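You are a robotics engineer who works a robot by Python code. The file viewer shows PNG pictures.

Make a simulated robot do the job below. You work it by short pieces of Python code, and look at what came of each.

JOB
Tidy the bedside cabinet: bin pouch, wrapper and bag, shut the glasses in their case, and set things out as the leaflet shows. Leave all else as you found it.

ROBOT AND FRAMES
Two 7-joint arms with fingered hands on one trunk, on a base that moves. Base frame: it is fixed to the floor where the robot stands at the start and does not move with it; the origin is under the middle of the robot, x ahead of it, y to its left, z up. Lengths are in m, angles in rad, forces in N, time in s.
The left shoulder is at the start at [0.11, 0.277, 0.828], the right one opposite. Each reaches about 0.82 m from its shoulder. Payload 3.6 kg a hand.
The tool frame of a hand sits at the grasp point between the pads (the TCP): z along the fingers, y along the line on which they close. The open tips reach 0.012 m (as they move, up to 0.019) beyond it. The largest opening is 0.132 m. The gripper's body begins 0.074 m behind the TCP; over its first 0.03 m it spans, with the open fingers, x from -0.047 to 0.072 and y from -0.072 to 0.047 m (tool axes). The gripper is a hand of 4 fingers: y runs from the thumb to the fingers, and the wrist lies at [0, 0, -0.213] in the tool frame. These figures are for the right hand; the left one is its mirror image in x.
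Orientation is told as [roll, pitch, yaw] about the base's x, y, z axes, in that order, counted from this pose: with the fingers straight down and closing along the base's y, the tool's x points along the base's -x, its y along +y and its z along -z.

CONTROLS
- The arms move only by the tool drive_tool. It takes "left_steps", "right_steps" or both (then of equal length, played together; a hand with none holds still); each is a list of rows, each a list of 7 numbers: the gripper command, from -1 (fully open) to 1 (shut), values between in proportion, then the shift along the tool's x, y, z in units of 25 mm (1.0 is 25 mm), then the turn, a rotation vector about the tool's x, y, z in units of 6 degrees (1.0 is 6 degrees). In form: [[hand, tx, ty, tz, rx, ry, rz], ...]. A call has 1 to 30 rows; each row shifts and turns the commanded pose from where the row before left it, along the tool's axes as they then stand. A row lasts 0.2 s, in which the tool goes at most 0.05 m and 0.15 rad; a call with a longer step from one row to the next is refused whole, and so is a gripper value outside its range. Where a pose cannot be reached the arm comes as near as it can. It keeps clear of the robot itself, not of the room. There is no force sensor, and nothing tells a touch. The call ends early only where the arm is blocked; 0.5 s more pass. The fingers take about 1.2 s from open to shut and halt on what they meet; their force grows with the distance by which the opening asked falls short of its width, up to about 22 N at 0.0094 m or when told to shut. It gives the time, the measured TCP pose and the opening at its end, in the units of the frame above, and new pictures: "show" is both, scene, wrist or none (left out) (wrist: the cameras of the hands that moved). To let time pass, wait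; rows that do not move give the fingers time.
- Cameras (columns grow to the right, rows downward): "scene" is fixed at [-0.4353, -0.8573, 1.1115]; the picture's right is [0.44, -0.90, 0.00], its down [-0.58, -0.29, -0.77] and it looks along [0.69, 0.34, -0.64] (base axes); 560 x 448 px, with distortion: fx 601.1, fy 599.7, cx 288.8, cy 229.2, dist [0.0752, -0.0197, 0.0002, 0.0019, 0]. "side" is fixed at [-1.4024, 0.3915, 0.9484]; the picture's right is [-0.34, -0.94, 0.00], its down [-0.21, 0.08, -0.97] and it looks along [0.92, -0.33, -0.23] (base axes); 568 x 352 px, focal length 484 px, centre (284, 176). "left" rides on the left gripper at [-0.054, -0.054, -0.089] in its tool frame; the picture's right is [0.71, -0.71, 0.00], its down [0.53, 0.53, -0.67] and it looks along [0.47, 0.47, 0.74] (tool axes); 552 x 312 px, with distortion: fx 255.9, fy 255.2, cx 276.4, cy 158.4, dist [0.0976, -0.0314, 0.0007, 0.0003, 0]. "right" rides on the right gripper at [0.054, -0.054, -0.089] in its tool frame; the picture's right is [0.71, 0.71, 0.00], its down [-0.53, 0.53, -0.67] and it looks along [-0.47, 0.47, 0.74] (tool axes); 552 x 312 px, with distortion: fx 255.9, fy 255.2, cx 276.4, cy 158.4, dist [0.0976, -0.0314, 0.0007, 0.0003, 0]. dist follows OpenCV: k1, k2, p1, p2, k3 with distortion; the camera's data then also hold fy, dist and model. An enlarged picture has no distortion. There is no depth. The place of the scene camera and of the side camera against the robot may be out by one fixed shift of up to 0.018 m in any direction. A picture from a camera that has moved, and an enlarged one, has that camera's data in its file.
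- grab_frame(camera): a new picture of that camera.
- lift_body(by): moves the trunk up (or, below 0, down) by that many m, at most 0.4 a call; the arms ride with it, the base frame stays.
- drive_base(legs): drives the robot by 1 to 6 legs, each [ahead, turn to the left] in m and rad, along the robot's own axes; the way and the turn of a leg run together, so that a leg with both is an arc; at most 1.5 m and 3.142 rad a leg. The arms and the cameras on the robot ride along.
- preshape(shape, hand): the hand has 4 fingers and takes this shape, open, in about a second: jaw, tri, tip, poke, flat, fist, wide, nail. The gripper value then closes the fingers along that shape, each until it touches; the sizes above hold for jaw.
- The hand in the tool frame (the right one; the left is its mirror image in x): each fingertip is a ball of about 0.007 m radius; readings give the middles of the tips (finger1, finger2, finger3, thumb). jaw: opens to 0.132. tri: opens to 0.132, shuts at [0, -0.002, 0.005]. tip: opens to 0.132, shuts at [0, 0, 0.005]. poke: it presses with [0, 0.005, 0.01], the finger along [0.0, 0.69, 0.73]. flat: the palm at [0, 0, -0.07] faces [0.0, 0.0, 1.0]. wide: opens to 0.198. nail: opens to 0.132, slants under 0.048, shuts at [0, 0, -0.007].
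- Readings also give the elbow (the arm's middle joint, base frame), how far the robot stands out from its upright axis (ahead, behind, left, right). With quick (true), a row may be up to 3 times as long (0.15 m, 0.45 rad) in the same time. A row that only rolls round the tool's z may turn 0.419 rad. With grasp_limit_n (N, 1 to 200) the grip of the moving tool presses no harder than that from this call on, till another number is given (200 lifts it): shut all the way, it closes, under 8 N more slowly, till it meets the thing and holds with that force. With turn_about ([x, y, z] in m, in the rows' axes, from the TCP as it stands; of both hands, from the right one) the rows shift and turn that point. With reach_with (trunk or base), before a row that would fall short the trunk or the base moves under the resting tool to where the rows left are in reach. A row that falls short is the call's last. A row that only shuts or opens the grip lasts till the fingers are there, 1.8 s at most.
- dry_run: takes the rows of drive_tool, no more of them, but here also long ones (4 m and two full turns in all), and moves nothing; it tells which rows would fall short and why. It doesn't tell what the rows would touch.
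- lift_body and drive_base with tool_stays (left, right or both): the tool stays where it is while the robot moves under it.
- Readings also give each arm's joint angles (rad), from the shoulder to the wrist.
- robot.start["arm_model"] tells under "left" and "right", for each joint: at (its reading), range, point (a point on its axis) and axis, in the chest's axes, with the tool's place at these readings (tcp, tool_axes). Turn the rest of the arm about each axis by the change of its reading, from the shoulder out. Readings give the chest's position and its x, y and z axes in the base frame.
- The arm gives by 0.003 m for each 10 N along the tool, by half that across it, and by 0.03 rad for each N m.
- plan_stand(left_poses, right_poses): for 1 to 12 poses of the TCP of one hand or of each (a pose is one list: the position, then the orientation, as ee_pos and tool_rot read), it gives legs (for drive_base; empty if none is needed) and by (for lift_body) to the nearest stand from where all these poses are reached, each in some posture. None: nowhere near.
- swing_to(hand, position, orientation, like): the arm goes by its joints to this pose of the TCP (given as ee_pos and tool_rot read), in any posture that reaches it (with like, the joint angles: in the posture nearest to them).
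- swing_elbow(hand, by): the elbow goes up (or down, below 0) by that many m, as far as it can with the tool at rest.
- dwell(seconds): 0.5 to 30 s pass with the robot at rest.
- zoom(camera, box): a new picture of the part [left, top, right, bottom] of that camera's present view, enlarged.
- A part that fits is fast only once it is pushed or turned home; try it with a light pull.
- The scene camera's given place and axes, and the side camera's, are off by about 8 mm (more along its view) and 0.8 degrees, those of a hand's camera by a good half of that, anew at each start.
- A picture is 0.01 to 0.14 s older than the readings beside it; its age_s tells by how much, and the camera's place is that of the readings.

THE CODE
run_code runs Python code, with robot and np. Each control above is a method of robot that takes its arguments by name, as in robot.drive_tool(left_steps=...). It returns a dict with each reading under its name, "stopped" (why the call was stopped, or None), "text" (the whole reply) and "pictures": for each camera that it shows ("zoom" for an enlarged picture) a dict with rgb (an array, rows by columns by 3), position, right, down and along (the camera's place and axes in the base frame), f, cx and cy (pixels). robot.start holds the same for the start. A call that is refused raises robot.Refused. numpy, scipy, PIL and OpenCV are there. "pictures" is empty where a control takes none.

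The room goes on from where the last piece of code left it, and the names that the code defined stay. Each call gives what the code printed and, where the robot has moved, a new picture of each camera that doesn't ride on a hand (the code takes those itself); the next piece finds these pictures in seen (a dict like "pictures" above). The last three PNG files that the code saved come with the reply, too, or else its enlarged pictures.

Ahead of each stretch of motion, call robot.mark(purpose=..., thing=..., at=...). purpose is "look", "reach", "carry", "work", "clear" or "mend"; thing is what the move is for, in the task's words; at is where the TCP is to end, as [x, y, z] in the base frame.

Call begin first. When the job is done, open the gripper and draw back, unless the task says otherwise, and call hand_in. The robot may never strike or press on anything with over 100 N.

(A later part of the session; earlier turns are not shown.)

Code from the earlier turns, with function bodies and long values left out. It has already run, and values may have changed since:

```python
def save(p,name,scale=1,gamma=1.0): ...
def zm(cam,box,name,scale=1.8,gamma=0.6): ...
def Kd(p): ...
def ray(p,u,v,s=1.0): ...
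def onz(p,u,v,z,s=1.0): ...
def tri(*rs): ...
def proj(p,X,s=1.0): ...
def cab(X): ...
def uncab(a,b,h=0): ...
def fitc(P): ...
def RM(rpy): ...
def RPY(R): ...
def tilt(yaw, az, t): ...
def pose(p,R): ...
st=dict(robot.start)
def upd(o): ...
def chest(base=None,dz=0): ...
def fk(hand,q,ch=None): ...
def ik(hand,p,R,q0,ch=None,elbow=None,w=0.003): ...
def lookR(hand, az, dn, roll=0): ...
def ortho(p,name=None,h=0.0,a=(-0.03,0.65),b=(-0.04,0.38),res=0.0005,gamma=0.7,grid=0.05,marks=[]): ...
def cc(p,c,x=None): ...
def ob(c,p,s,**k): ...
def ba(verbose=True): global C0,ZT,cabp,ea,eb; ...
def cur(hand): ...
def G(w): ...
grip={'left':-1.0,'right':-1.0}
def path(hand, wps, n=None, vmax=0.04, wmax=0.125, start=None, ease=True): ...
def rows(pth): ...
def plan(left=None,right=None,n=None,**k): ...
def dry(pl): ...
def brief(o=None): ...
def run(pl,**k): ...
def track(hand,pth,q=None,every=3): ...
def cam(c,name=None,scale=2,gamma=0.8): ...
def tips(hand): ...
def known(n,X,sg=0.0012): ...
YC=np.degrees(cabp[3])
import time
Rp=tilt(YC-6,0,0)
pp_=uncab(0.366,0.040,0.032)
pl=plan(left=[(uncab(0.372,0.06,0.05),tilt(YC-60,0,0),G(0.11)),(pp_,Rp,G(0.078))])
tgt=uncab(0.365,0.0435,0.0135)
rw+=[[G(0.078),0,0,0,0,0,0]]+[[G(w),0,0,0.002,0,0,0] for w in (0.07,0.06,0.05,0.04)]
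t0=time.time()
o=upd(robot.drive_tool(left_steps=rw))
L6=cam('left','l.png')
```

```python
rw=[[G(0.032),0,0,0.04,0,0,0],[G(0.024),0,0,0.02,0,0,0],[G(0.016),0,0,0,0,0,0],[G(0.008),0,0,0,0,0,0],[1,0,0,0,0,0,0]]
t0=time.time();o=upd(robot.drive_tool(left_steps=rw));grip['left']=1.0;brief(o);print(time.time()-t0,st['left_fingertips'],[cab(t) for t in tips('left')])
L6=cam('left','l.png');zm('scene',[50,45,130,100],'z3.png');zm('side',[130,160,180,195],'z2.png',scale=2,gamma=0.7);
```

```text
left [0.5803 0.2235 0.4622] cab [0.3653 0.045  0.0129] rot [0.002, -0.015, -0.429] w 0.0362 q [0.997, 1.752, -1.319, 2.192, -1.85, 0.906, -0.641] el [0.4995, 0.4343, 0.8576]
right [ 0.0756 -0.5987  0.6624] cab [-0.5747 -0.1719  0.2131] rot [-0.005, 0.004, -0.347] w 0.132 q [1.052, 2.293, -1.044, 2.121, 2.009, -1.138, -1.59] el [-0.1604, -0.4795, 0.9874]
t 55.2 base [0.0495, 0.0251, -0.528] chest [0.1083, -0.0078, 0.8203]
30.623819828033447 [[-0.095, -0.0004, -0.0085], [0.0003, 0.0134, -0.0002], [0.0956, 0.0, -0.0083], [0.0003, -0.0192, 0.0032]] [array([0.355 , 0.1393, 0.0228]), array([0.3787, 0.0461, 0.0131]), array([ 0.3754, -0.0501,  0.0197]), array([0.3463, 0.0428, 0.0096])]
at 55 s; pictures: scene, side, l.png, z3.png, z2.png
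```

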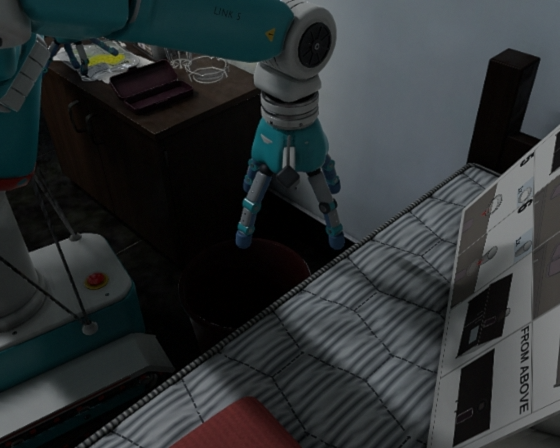

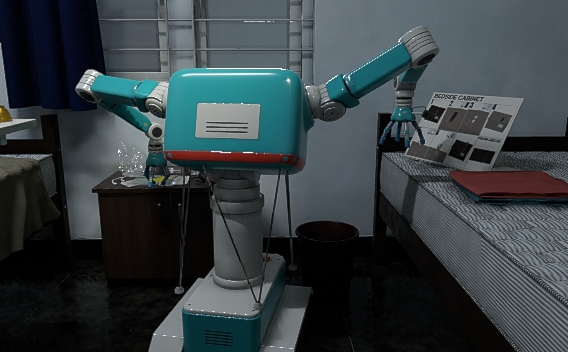

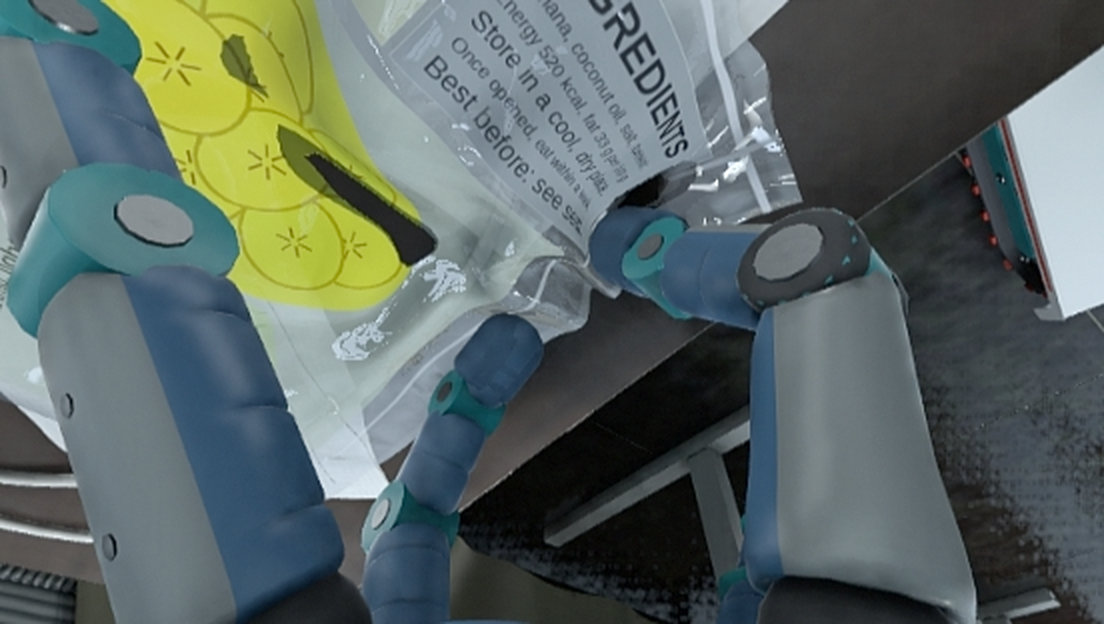

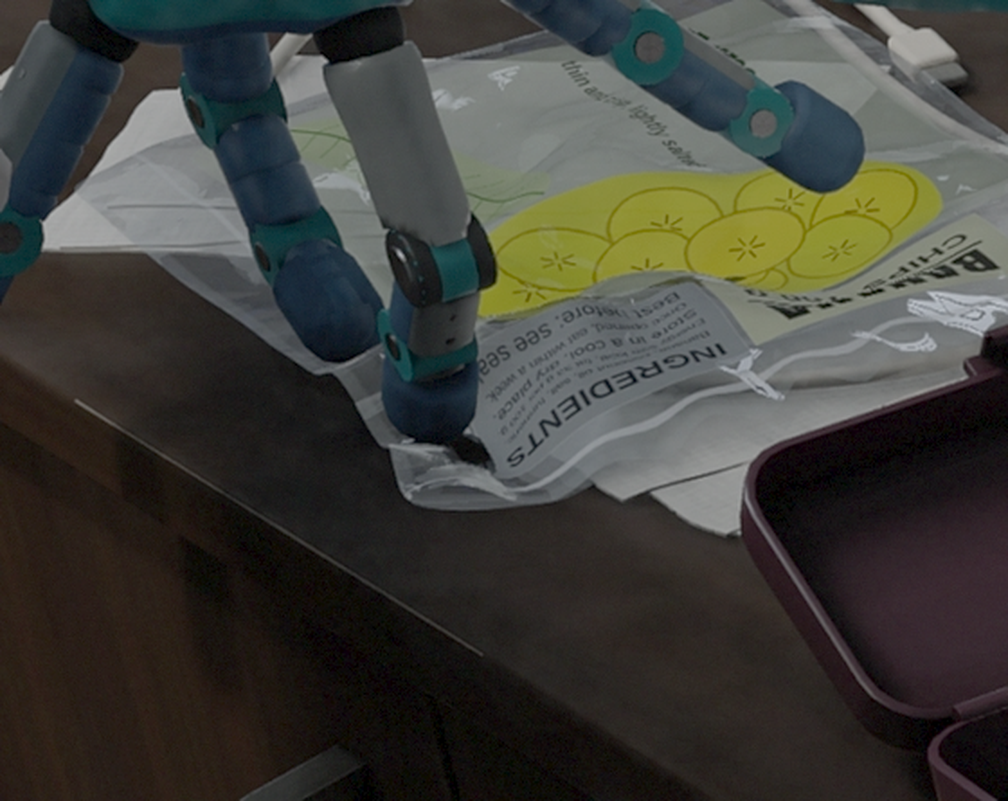

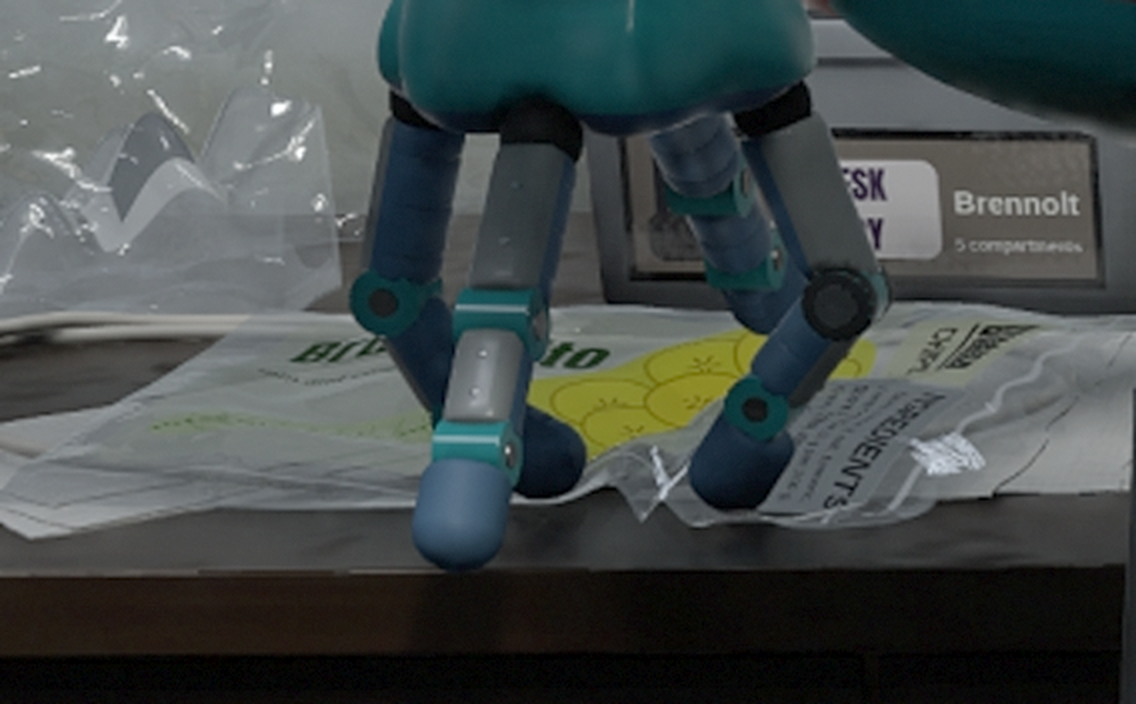

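```python
for i in range(2):
    t0=time.time();o=upd(robot.dwell(seconds=1.5));print(st['time_s'],cab(st['left_ee_pos']),st['left_grip_width'],st['left_fingertips'],time.time()-t0)
L6=cam('left','l.png');zm('scene',[50,45,130,100],'z3.png');zm('side',[130,160,180,195],'z2.png',scale=2,gamma=0.7);
```

```text
56.8 [0.3647 0.0452 0.0109] 0.0339 [[-0.0946, 0.0002, -0.0077], [-0.0001, 0.0111, -0.002], [0.0939, 0.0001, -0.0068], [-0.0001, -0.0171, 0.0015]] 20.64871573448181
58.2 [0.3657 0.0455 0.0102] 0.031 [[-0.0922, 0.0003, -0.0058], [0.0002, 0.0077, -0.0026], [0.092, -0.0002, -0.0065], [-0.0001, -0.0127, 0.0005]] 18.62301516532898
at 58 s; pictures: scene, side, l.png, z3.png, z2.png
```

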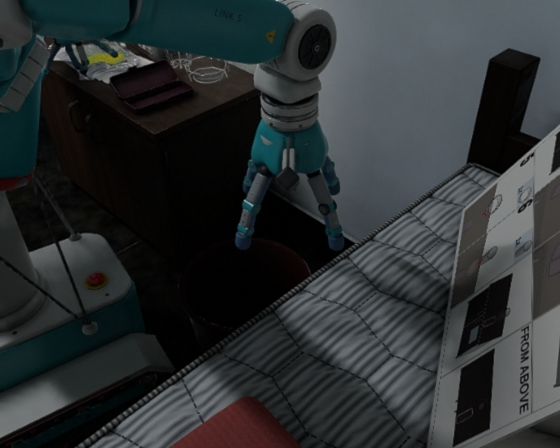

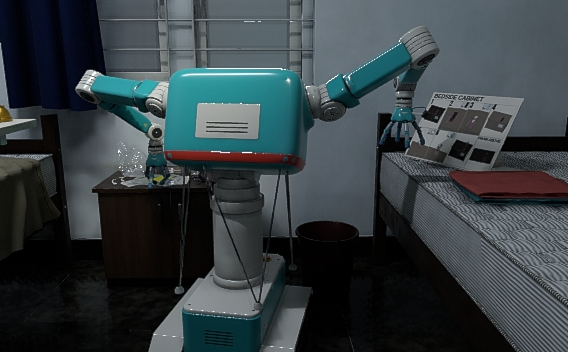

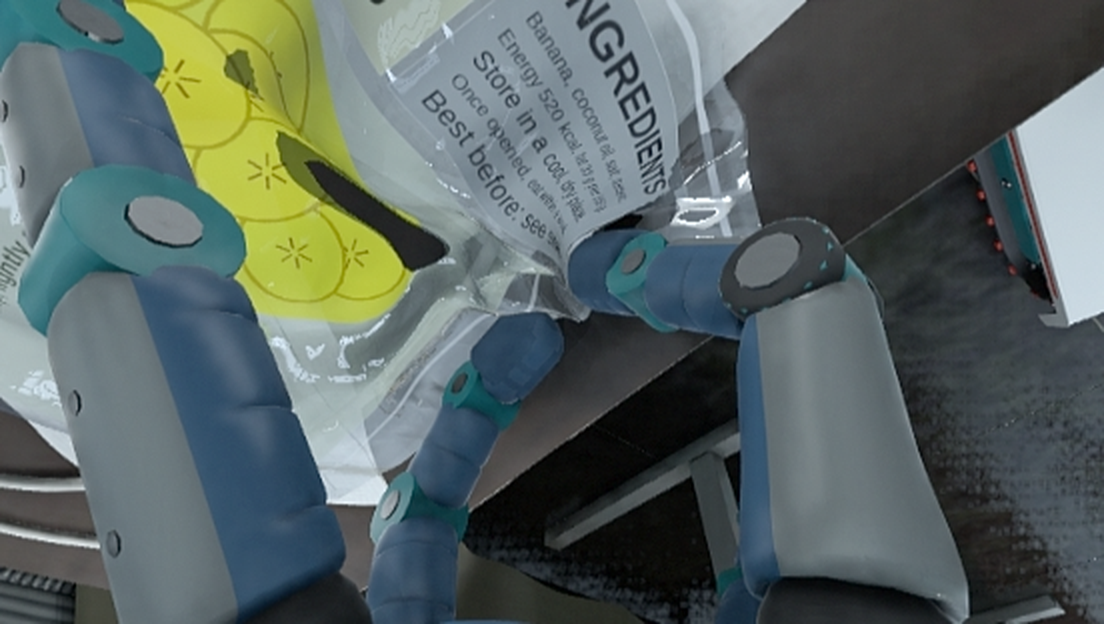

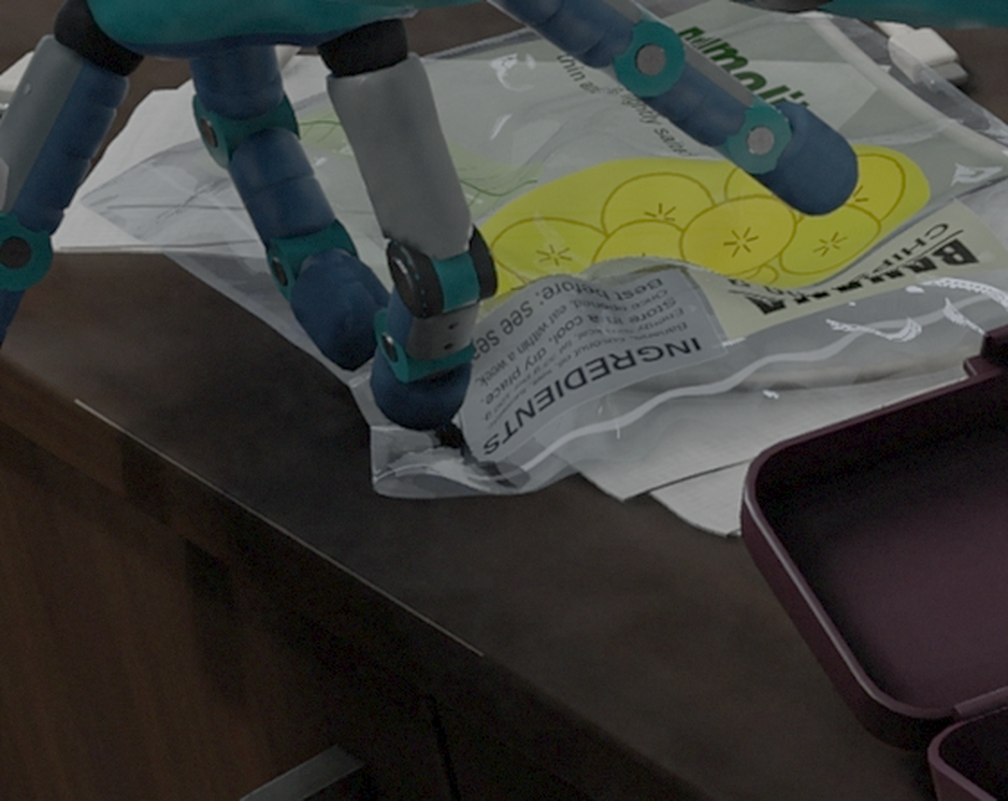

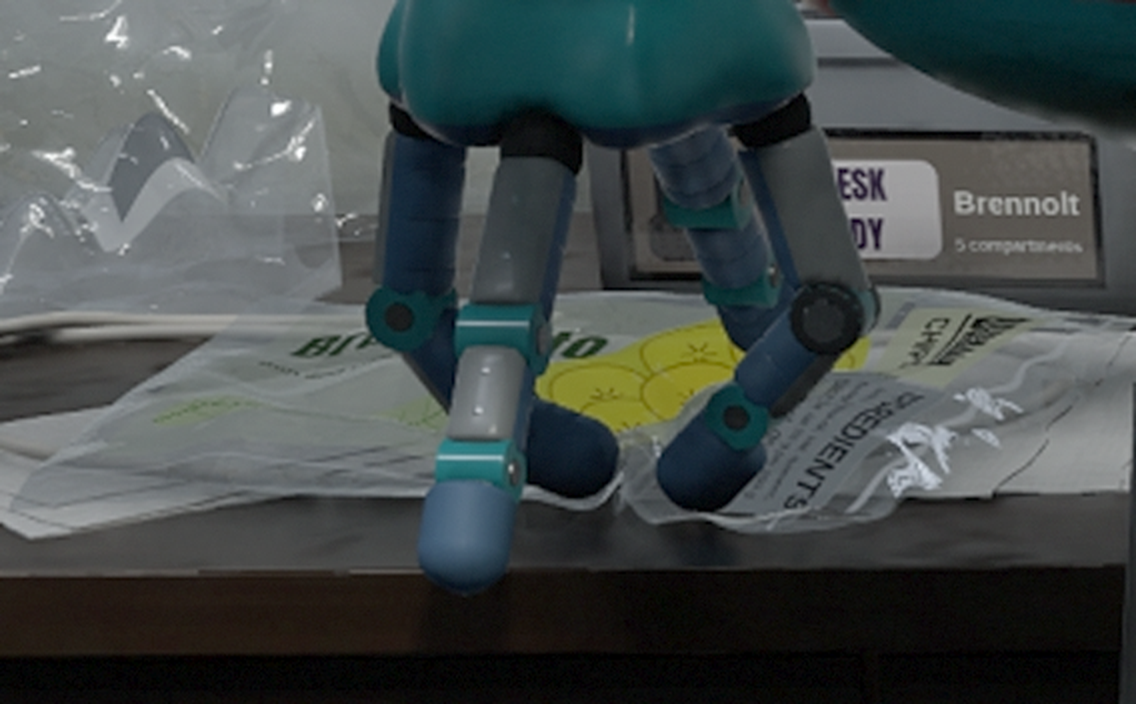

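```python
o=upd(robot.dwell(seconds=1.5));print(st['time_s'],cab(st['left_ee_pos']),st['left_grip_width'],st['left_fingertips'])
robot.mark(purpose='carry',thing='pouch',at=(cur('left')[0]+[0,0,0.03]).tolist())
rw=[[1,0,0,-z/25,0,0,0] for z in (1,1,1.5,1.5,2,2,2,2.5,2.5,3,3,3,3,2)]
t0=time.time();o=upd(robot.drive_tool(left_steps=rw));brief(o);print(time.time()-t0,st['left_fingertips'],[cab(t) for t in tips('left')])
L6=cam('left','l.png');zm('scene',[45,35,145,105],'z3.png');zm('side',[115,150,190,195],'z2.png',scale=2,gamma=0.7);
```

```text
59.8 [0.3658 0.0454 0.0094] 0.0269 [[-0.0922, 0.0004, -0.005], [-0.0001, 0.0048, -0.0039], [0.0929, 0.0004, -0.0061], [0.0, -0.0109, -0.0009]]
left [0.5775 0.2249 0.4889] cab [0.3658 0.0419 0.0396] rot [0.001, -0.003, -0.431] w 0.0001 q [1.021, 1.817, -1.286, 2.236, -1.772, 0.941, -0.679] el [0.491, 0.4394, 0.8752]
right [ 0.0765 -0.5973  0.6593] cab [-0.5731 -0.1715  0.21  ] rot [0.001, 0.012, -0.345] w 0.132 q [1.052, 2.29, -1.047, 2.121, 2.012, -1.141, -1.593] el [-0.1615, -0.478, 0.9852]
t 63.9 base [0.0495, 0.0251, -0.528] chest [0.1093, -0.0082, 0.8207]
40.36273908615112 [[-0.0753, -0.0005, 0.0024], [-0.0003, 0.005, 0.0053], [0.077, -0.0002, 0.0037], [-0.0009, -0.0012, 0.0045]] [array([0.3572, 0.1168, 0.0374]), array([0.3707, 0.0428, 0.0343]), array([ 0.3738, -0.0346,  0.0356]), array([0.3645, 0.0427, 0.0351])]
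at 64 s; pictures: scene, side, l.png, z3.png, z2.png
```

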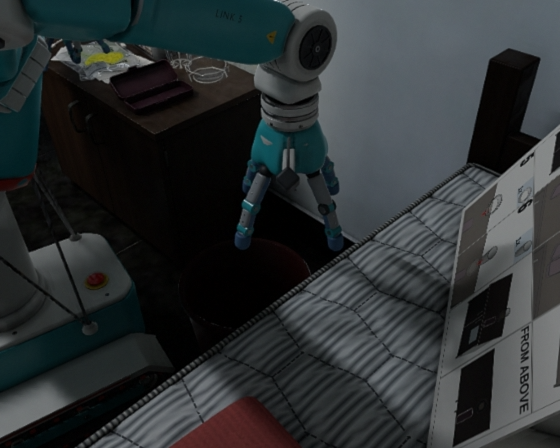

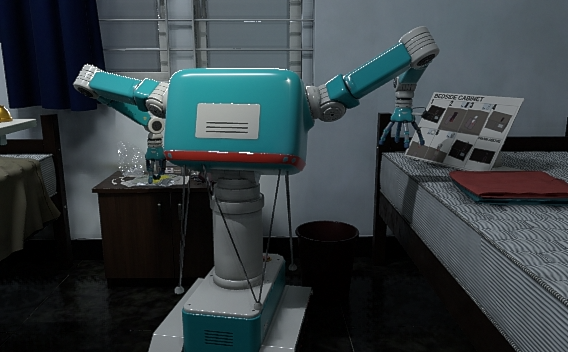

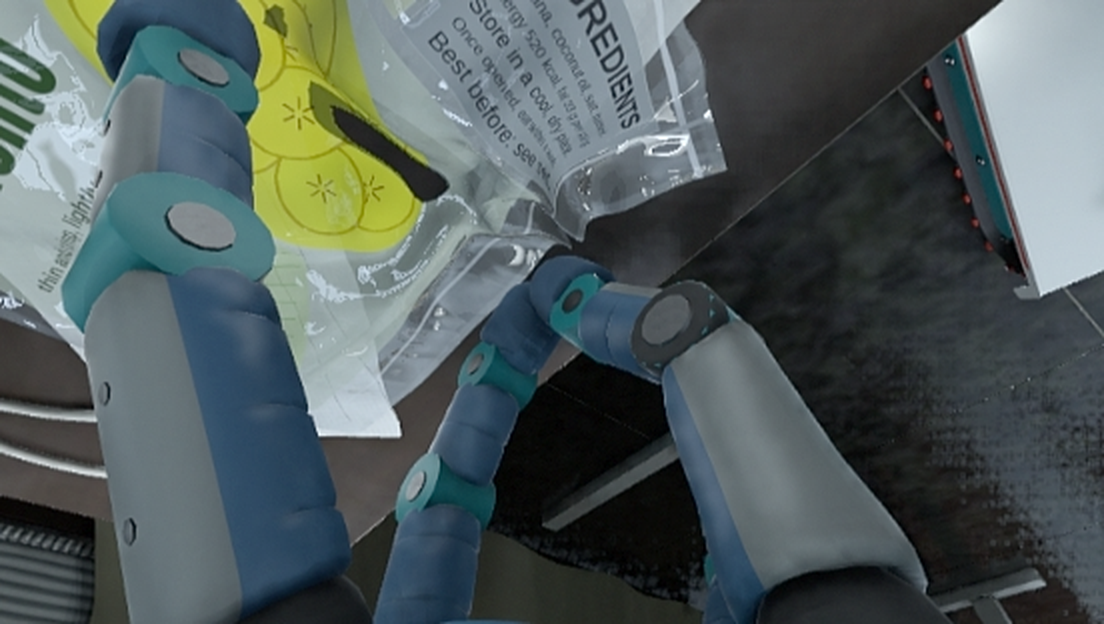

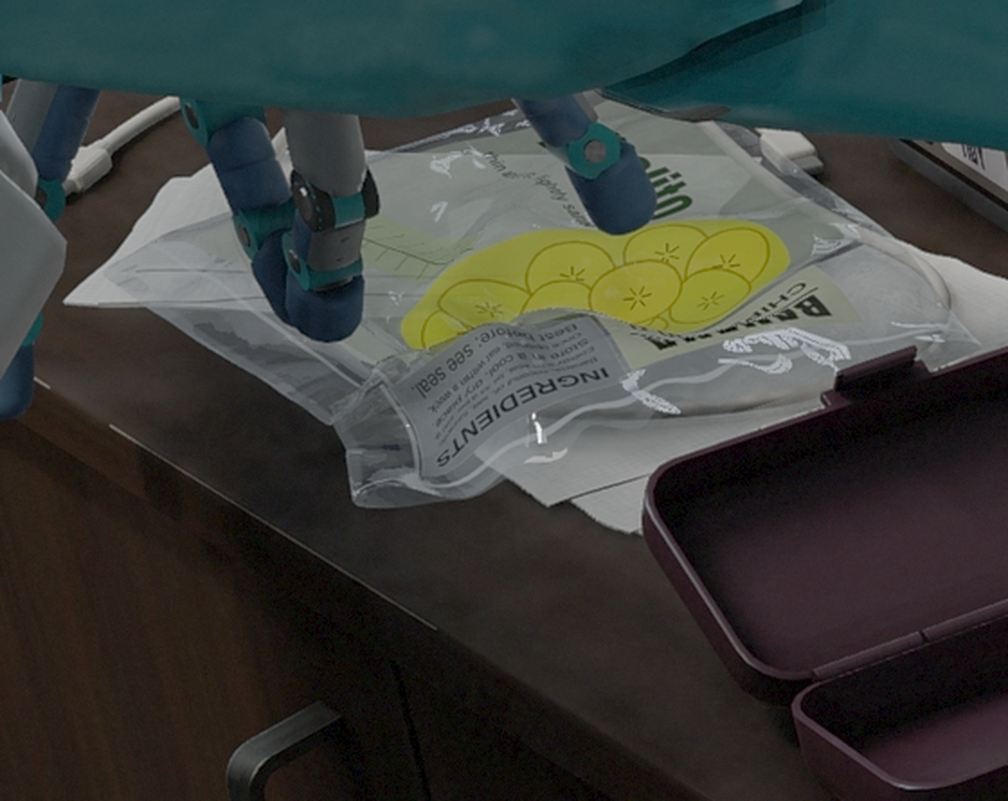

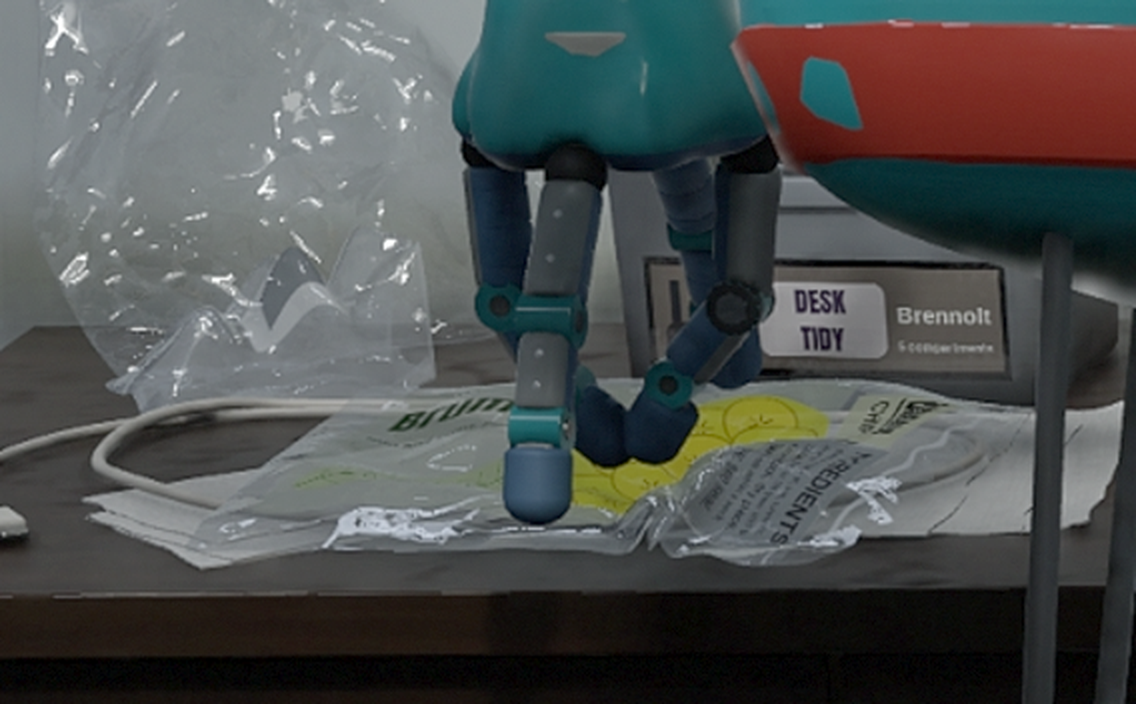

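```python
o=upd(robot.dwell(seconds=1.0))
Za=zm('left',[180,0,380,135],'z1.png',scale=2.2,gamma=0.9)
Zb=zm('scene',[72,55,132,90],'z2.png',scale=2.2)
Zc=zm('side',[145,172,185,190],'z3.png',scale=2.2,gamma=0.7)
```

```text
at 65 s; pictures: scene, side, z1.png, z2.png, z3.png
```

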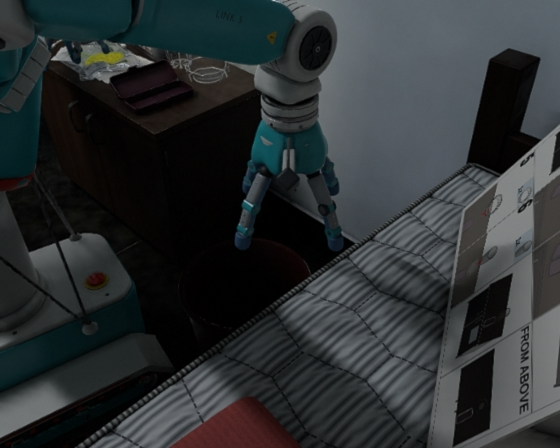

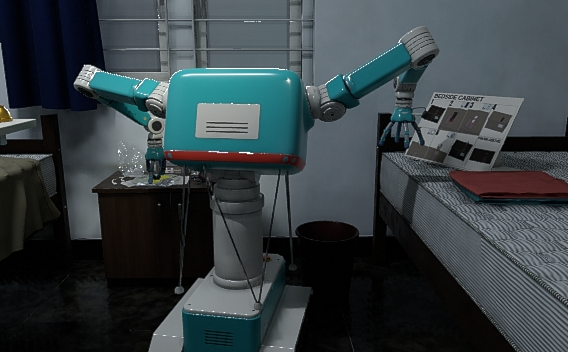

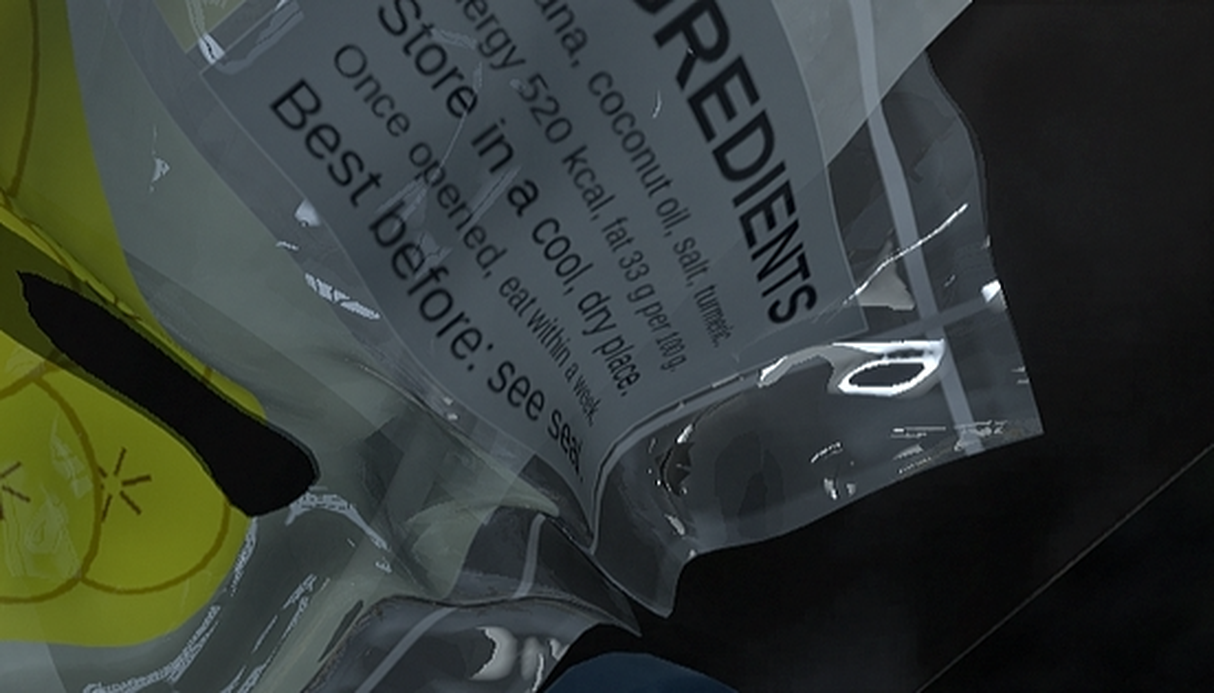

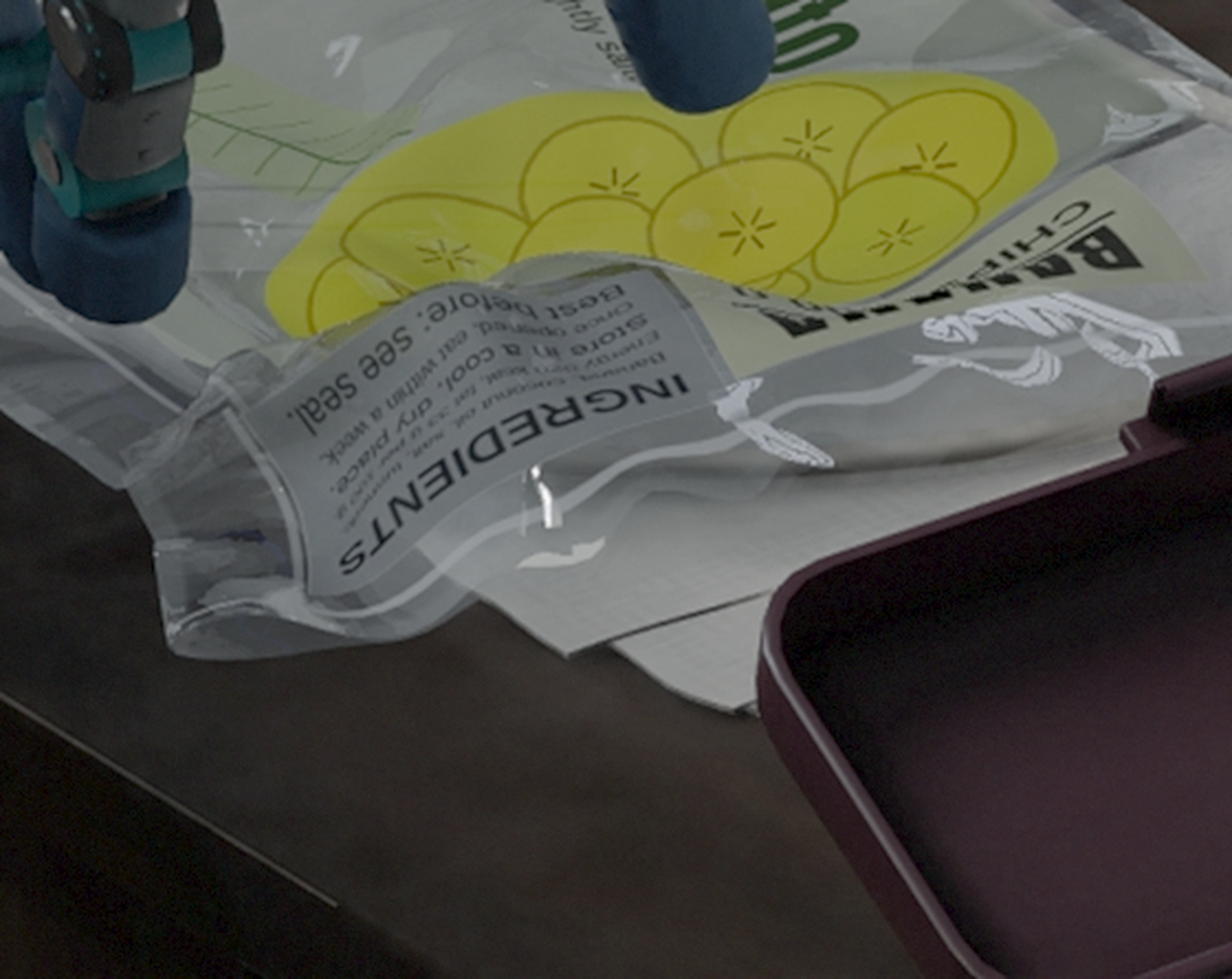

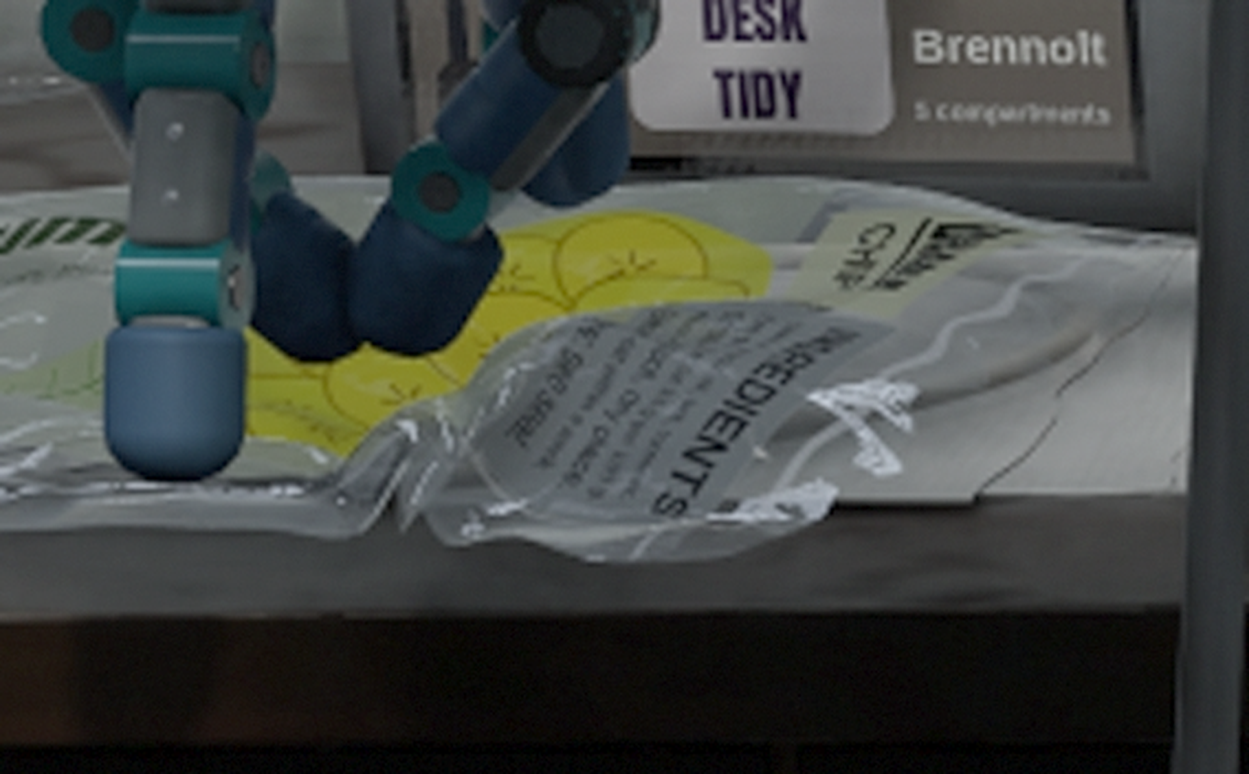

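```python
for n,a_,b_ in [('B',(293,105),(612,293)),('label corner',(203,70),(650,270)),('S end',(797,305),(352,556)),('label c2',(866,330),(311,594)),('pouch corner',(1042,432),(170,648)),('colon',(484,352),(420,328)),('R',(690,58),(578,410)),('seal',(576,465),(305,420)),('pleat',(670,612),(128,488)),('edge',(985,180),(415,637)),('O once',(352,62),(640,315))]:
    X,e=tri(ray(cc(Za,'left'),*a_,2.2),ray(cc(Zb,'scene'),*b_,2.2));print(n,cab(X),np.round(e,4),proj(cc(Zc,'side'),X,2.2))
print(proj(cc(Zb,'scene'),tips('left'),2.2),proj(cc(Zc,'side'),tips('left'),2.2));print(st['left_fingertips'])
```

```text
B [0.3407 0.0898 0.0168] [0.0017 0.0017] [[663.164  327.5255]]
label corner [0.3427 0.0962 0.017 ] [0.0016 0.0016] [[658.5835 314.5949]]
S end [0.3308 0.0449 0.0018] [0.0015 0.0015] [[672.784  518.6857]]
label c2 [0.3286 0.0376 0.0003] [0.0014 0.0014] [[678.4602 543.5761]]
pouch corner [0.3244 0.0171 0.002 ] [0.0014 0.0014] [[676.1951 570.134 ]]
colon [0.3471 0.0678 0.0173] [0.0017 0.0017] [[579.4948 363.5154]]
R [0.3191 0.07   0.0158] [0.0003 0.0003] [[794.8123 368.9569]]
seal [0.3534 0.0533 0.0086] [0.0011 0.0011] [[510.938  454.2922]]
pleat [0.3623 0.0334 0.0039] [0.0008 0.0008] [[410.9182 527.1986]]
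edge [0.312  0.0401 0.    ] [0.0003 0.0003] [[809.7244 539.8147]]
O once [0.3351 0.0888 0.0162] [0.0007 0.0007] [[703.8442 333.2577]]
[[ 713.6061   36.4942]
 [ 110.2203  205.0227]
 [-509.2161  397.4427]
 [ 135.6228  214.727 ]] [[573.4675 148.7558]
 [347.4345 287.5133]
 [179.056  423.1461]
 [394.8008 281.4454]]
[[-0.0748, -0.0005, 0.004], [-0.0003, 0.005, 0.0053], [0.0766, -0.0002, 0.004], [-0.0009, -0.0012, 0.0045]]
at 65 s; pictures: none, as the robot has not moved
```

```python
pp_=uncab(0.334,0.080,0.045)
robot.mark(purpose='mend',thing='pouch',at=uncab(0.338,0.080,0.017).tolist())
t0=time.time();run(plan(left=[(pp_,Rp,G(0.078))],n=6));print(time.time()-t0,st['left_fingertips'],[cab(t) for t in tips('left')])
Za=zm('left',[180,0,400,150],'z1.png',scale=2.2,gamma=0.9)
Zb=zm('scene',[78,52,138,87],'z2.png',scale=2.2)
Zc=zm('side',[150,172,190,190],'z3.png',scale=2.2,gamma=0.7)
```

```text
left err mm [ 0.4289 -1.5607  0.4673] deg 0.25
left [0.6039 0.1811 0.4948] cab [0.3327 0.0809 0.0455] rot [0.002, -0.003, -0.431] w 0.0776 q [1.098, 1.682, -1.225, 2.15, -1.731, 1.077, -0.656] el [0.5151, 0.422, 0.8513]
right [ 0.0752 -0.5988  0.6581] cab [-0.5749 -0.1723  0.2088] rot [0.003, 0.014, -0.344] w 0.132 q [1.051, 2.288, -1.047, 2.121, 2.011, -1.14, -1.592] el [-0.1607, -0.4787, 0.9853]
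t 67.2 base [0.0495, 0.0251, -0.528] chest [0.1094, -0.0083, 0.8207]
17.05500078201294 [[-0.0924, -0.0007, -0.0058], [0.0002, 0.0462, 0.0053], [0.0955, 0.0009, -0.0104], [0.0002, -0.046, 0.0051]] [array([0.3221, 0.1727, 0.0515]), array([0.3786, 0.0857, 0.0403]), array([ 0.3438, -0.014 ,  0.0556]), array([0.287 , 0.0758, 0.0403])]
at 67 s; pictures: scene, side, z1.png, z2.png, z3.png
```

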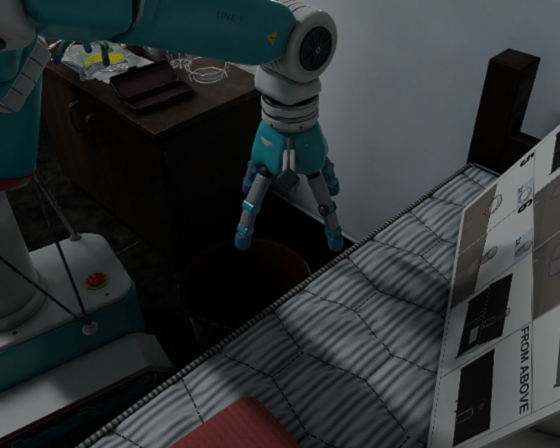

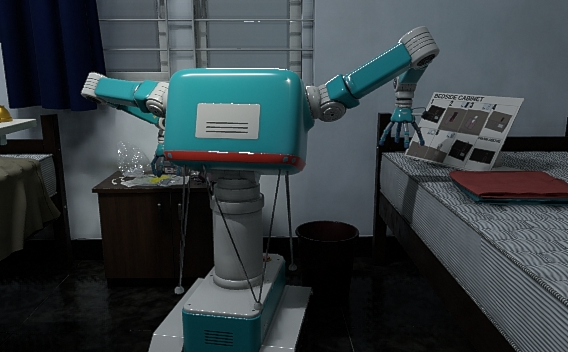

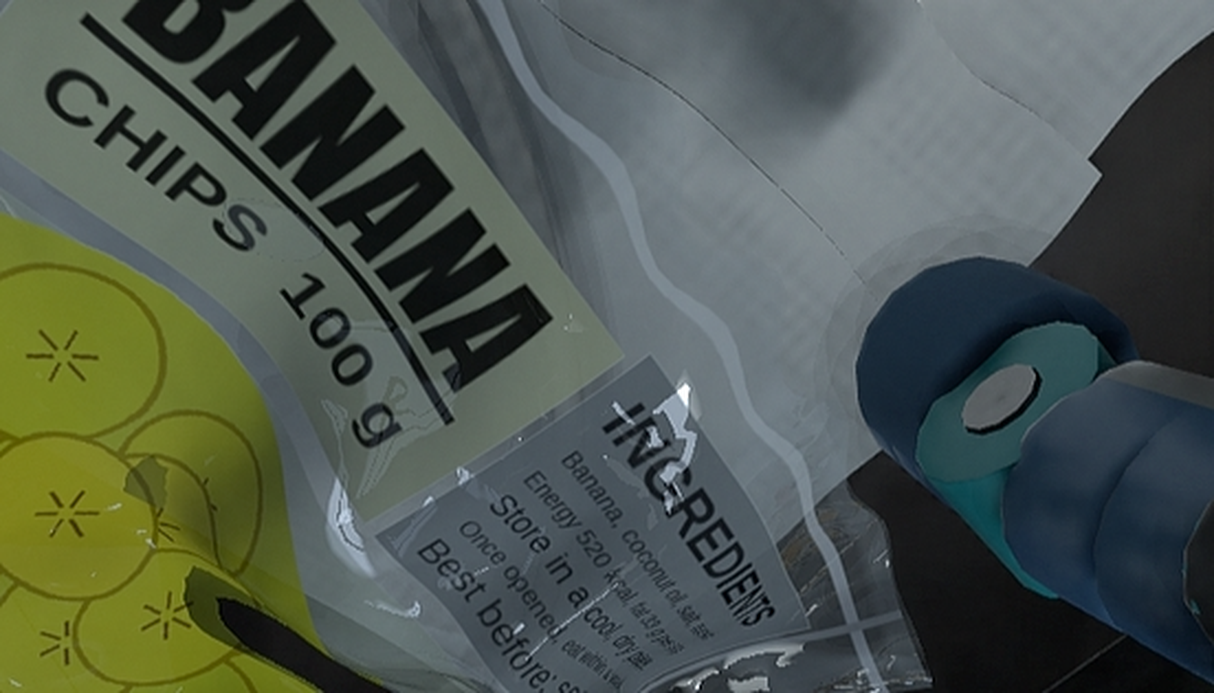

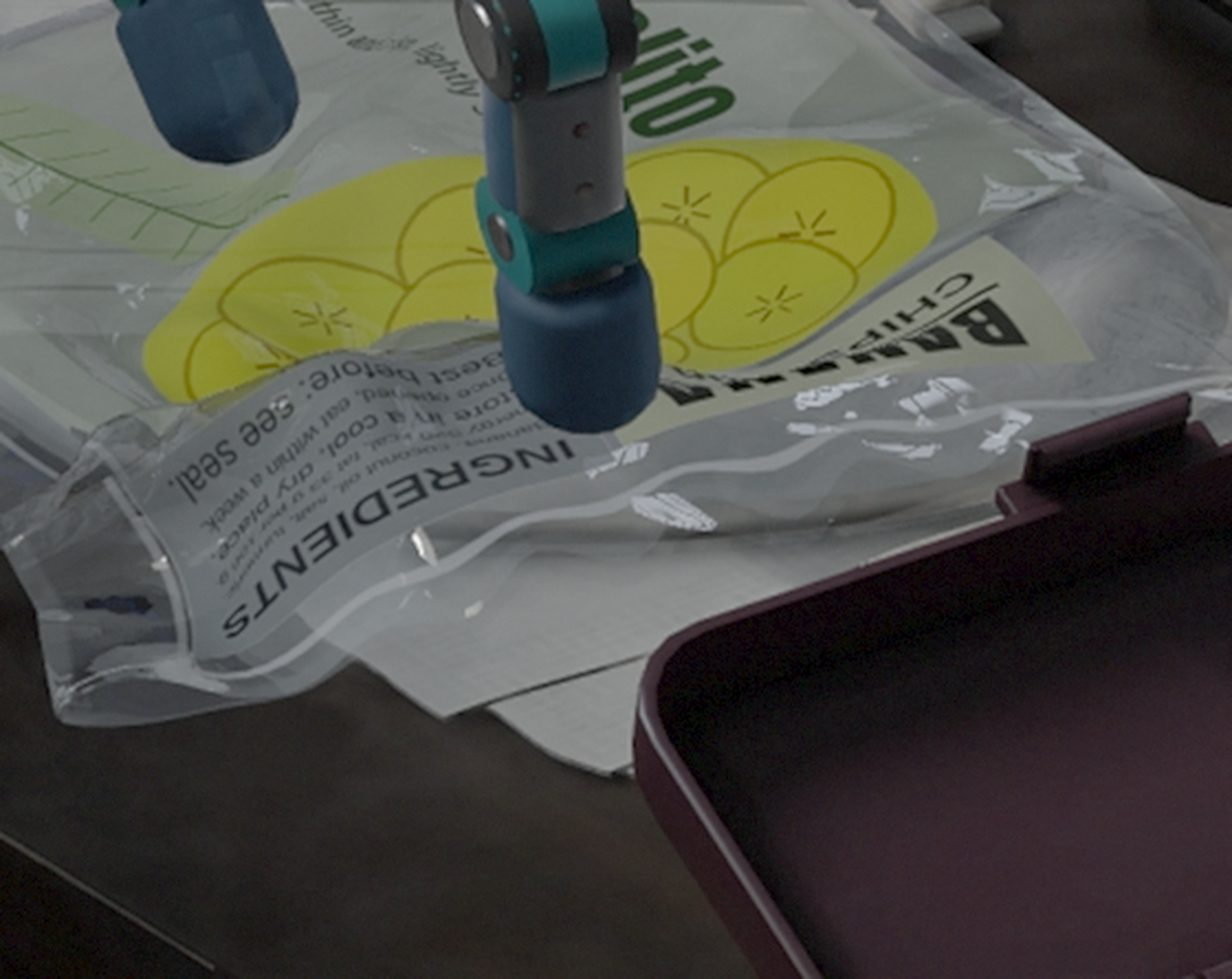

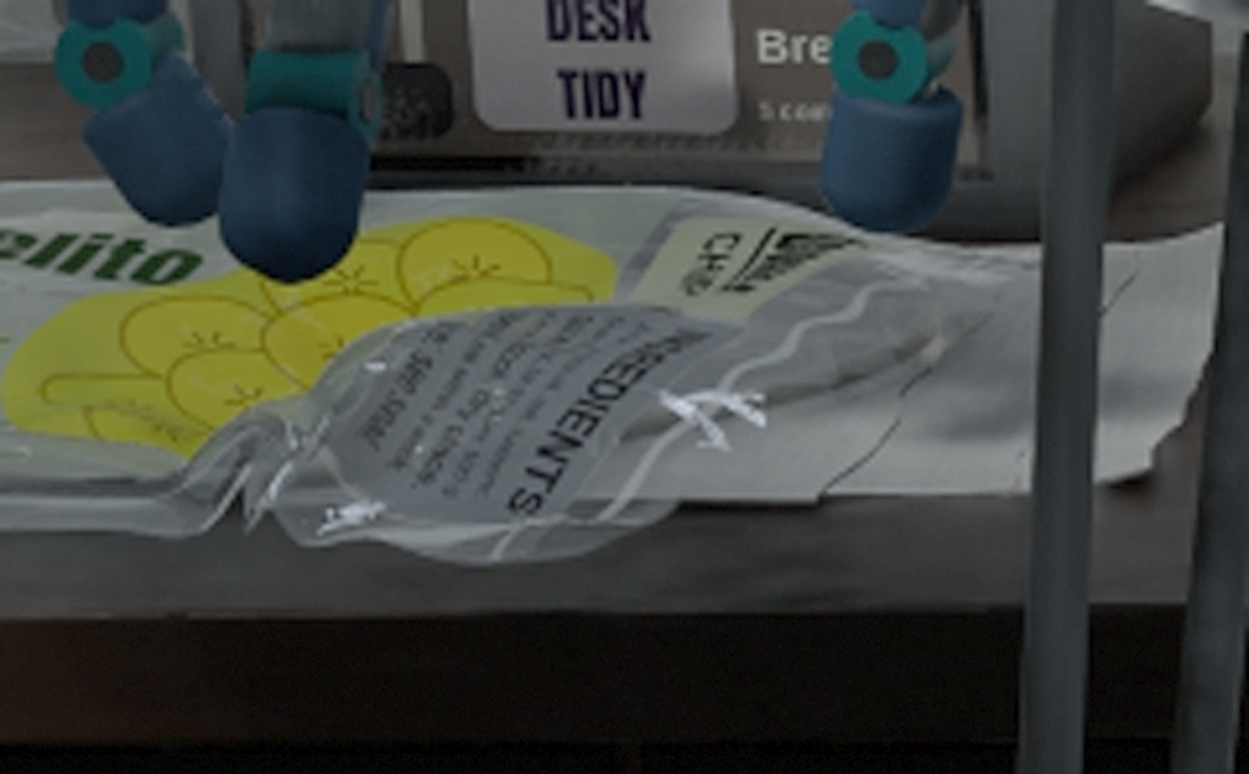

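```python
def tricurve(pa,ca,A,pb,cb,B,s=2.2):
    B=np.array(B,float);t=np.linspace(0,len(B)-1,200);Bi=np.c_[np.interp(t,range(len(B)),B[:,0]),np.interp(t,range(len(B)),B[:,1])]
    rb=[ray(cc(pb,cb),u,v,s) for u,v in Bi]
    for a_ in A:
        ra=ray(cc(pa,ca),*a_,s);res=[tri(ra,x) for x in rb];i=int(np.argmin([x[1][0] for x in res]));print(a_,Bi[i].round(),cab(res[i][0]),round(res[i][1][0],4))
for n,a_,b_ in [('I',(622,420),(566,447)),('R',(690,520),(437,484)),('Bn',(150,20),(1000,322)),('C',(75,98),(955,283)),('lab',(625,357),(622,443))]:
    X,e=tri(ray(cc(Za,'left'),*a_,2.2),ray(cc(Zb,'scene'),*b_,2.2));print(n,cab(X),np.round(e,4),proj(cc(Zc,'side'),X,2.2))
tricurve(Za,'left',[(838,580),(812,520),(798,462),(750,410),(722,335),(655,275),(620,175),(535,95)],Zb,'scene',[(250,680),(310,640),(365,595),(430,573),(480,540),(570,510),(625,497),(665,475),(760,463),(830,433),(920,420)])
```

```text
I [0.3154 0.0832 0.0154] [0.001 0.001] [[687.5977 348.0155]]
R [0.3203 0.0684 0.0142] [0.0008 0.0008] [[628.448  383.8803]]
Bn [0.3131 0.1408 0.0131] [0.0005 0.0005] [[790.0967 264.3582]]
C [0.3232 0.1424 0.0143] [0.0014 0.0014] [[717.9895 253.6459]]
lab [0.3097 0.0878 0.0162] [0.0012 0.0012] [[736.5129 334.018 ]]
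(838, 580) [268. 668.] [0.319  0.0411 0.0014] 0.0
(812, 520) [389. 587.] [0.3125 0.055  0.0089] 0.0
(798, 462) [476. 543.] [0.3069 0.0643 0.013 ] 0.0
(750, 410) [550. 517.] [0.3056 0.0734 0.0136] 0.0001
(722, 335) [632. 493.] [0.3012 0.0822 0.015 ] 0.0
(655, 275) [702. 470.] [0.3011 0.0916 0.0147] 0.0001
(620, 175) [794. 448.] [0.2958 0.101  0.016 ] 0.0
(535, 95) [870. 427.] [0.2956 0.1112 0.0152] 0.0001
at 67 s; pictures: none, as the robot has not moved
```

```python
tgt=uncab(0.324,0.082,0.0168)
robot.mark(purpose='reach',thing='pouch',at=tgt.tolist())
rw=rows(plan(left=[(uncab(0.325,0.082,0.036),Rp,G(0.098)),(tgt,Rp)],n=8)['left'])
rw+=[[G(0.098),0,0,0,0,0,0]]*2+[[G(w),0,0,0,0,0,0] for w in (0.09,0.08,0.07,0.06,0.05,0.04)]
t0=time.time();o=upd(robot.drive_tool(left_steps=rw));grip['left']=G(0.04);brief(o);print(time.time()-t0,st['left_fingertips'],[cab(t) for t in tips('left')])
L6=cam('left','l.png')
Zb=zm('scene',[78,52,138,87],'z2.png',scale=2)
Zc=zm('side',[150,172,190,190],'z3.png',scale=2,gamma=0.7)
```

```text
left [0.6015 0.1721 0.4668] cab [0.3234 0.0815 0.0175] rot [-0.004, 0.003, -0.419] w 0.0438 q [1.066, 1.602, -1.243, 2.1, -1.789, 1.056, -0.621] el [0.5272, 0.4087, 0.8272]
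right [ 0.0766 -0.5991  0.6582] cab [-0.5747 -0.1709  0.2089] rot [0.003, 0.014, -0.344] w 0.132 q [1.051, 2.288, -1.047, 2.121, 2.011, -1.14, -1.592] el [-0.1607, -0.4787, 0.9853]
t 74.5 base [0.0495, 0.0251, -0.528] chest [0.1093, -0.0083, 0.8207]
87.19478368759155 [[-0.0932, 0.0, -0.0056], [-0.0005, 0.0275, 0.0047], [0.0949, -0.0002, -0.0086], [0.0003, -0.0276, 0.0055]] [array([0.3145, 0.1743, 0.0228]), array([0.3507, 0.0846, 0.0127]), array([ 0.3322, -0.013 ,  0.0264]), array([0.2959, 0.0785, 0.0121])]
at 74 s; pictures: scene, side, l.png, z2.png, z3.png
```

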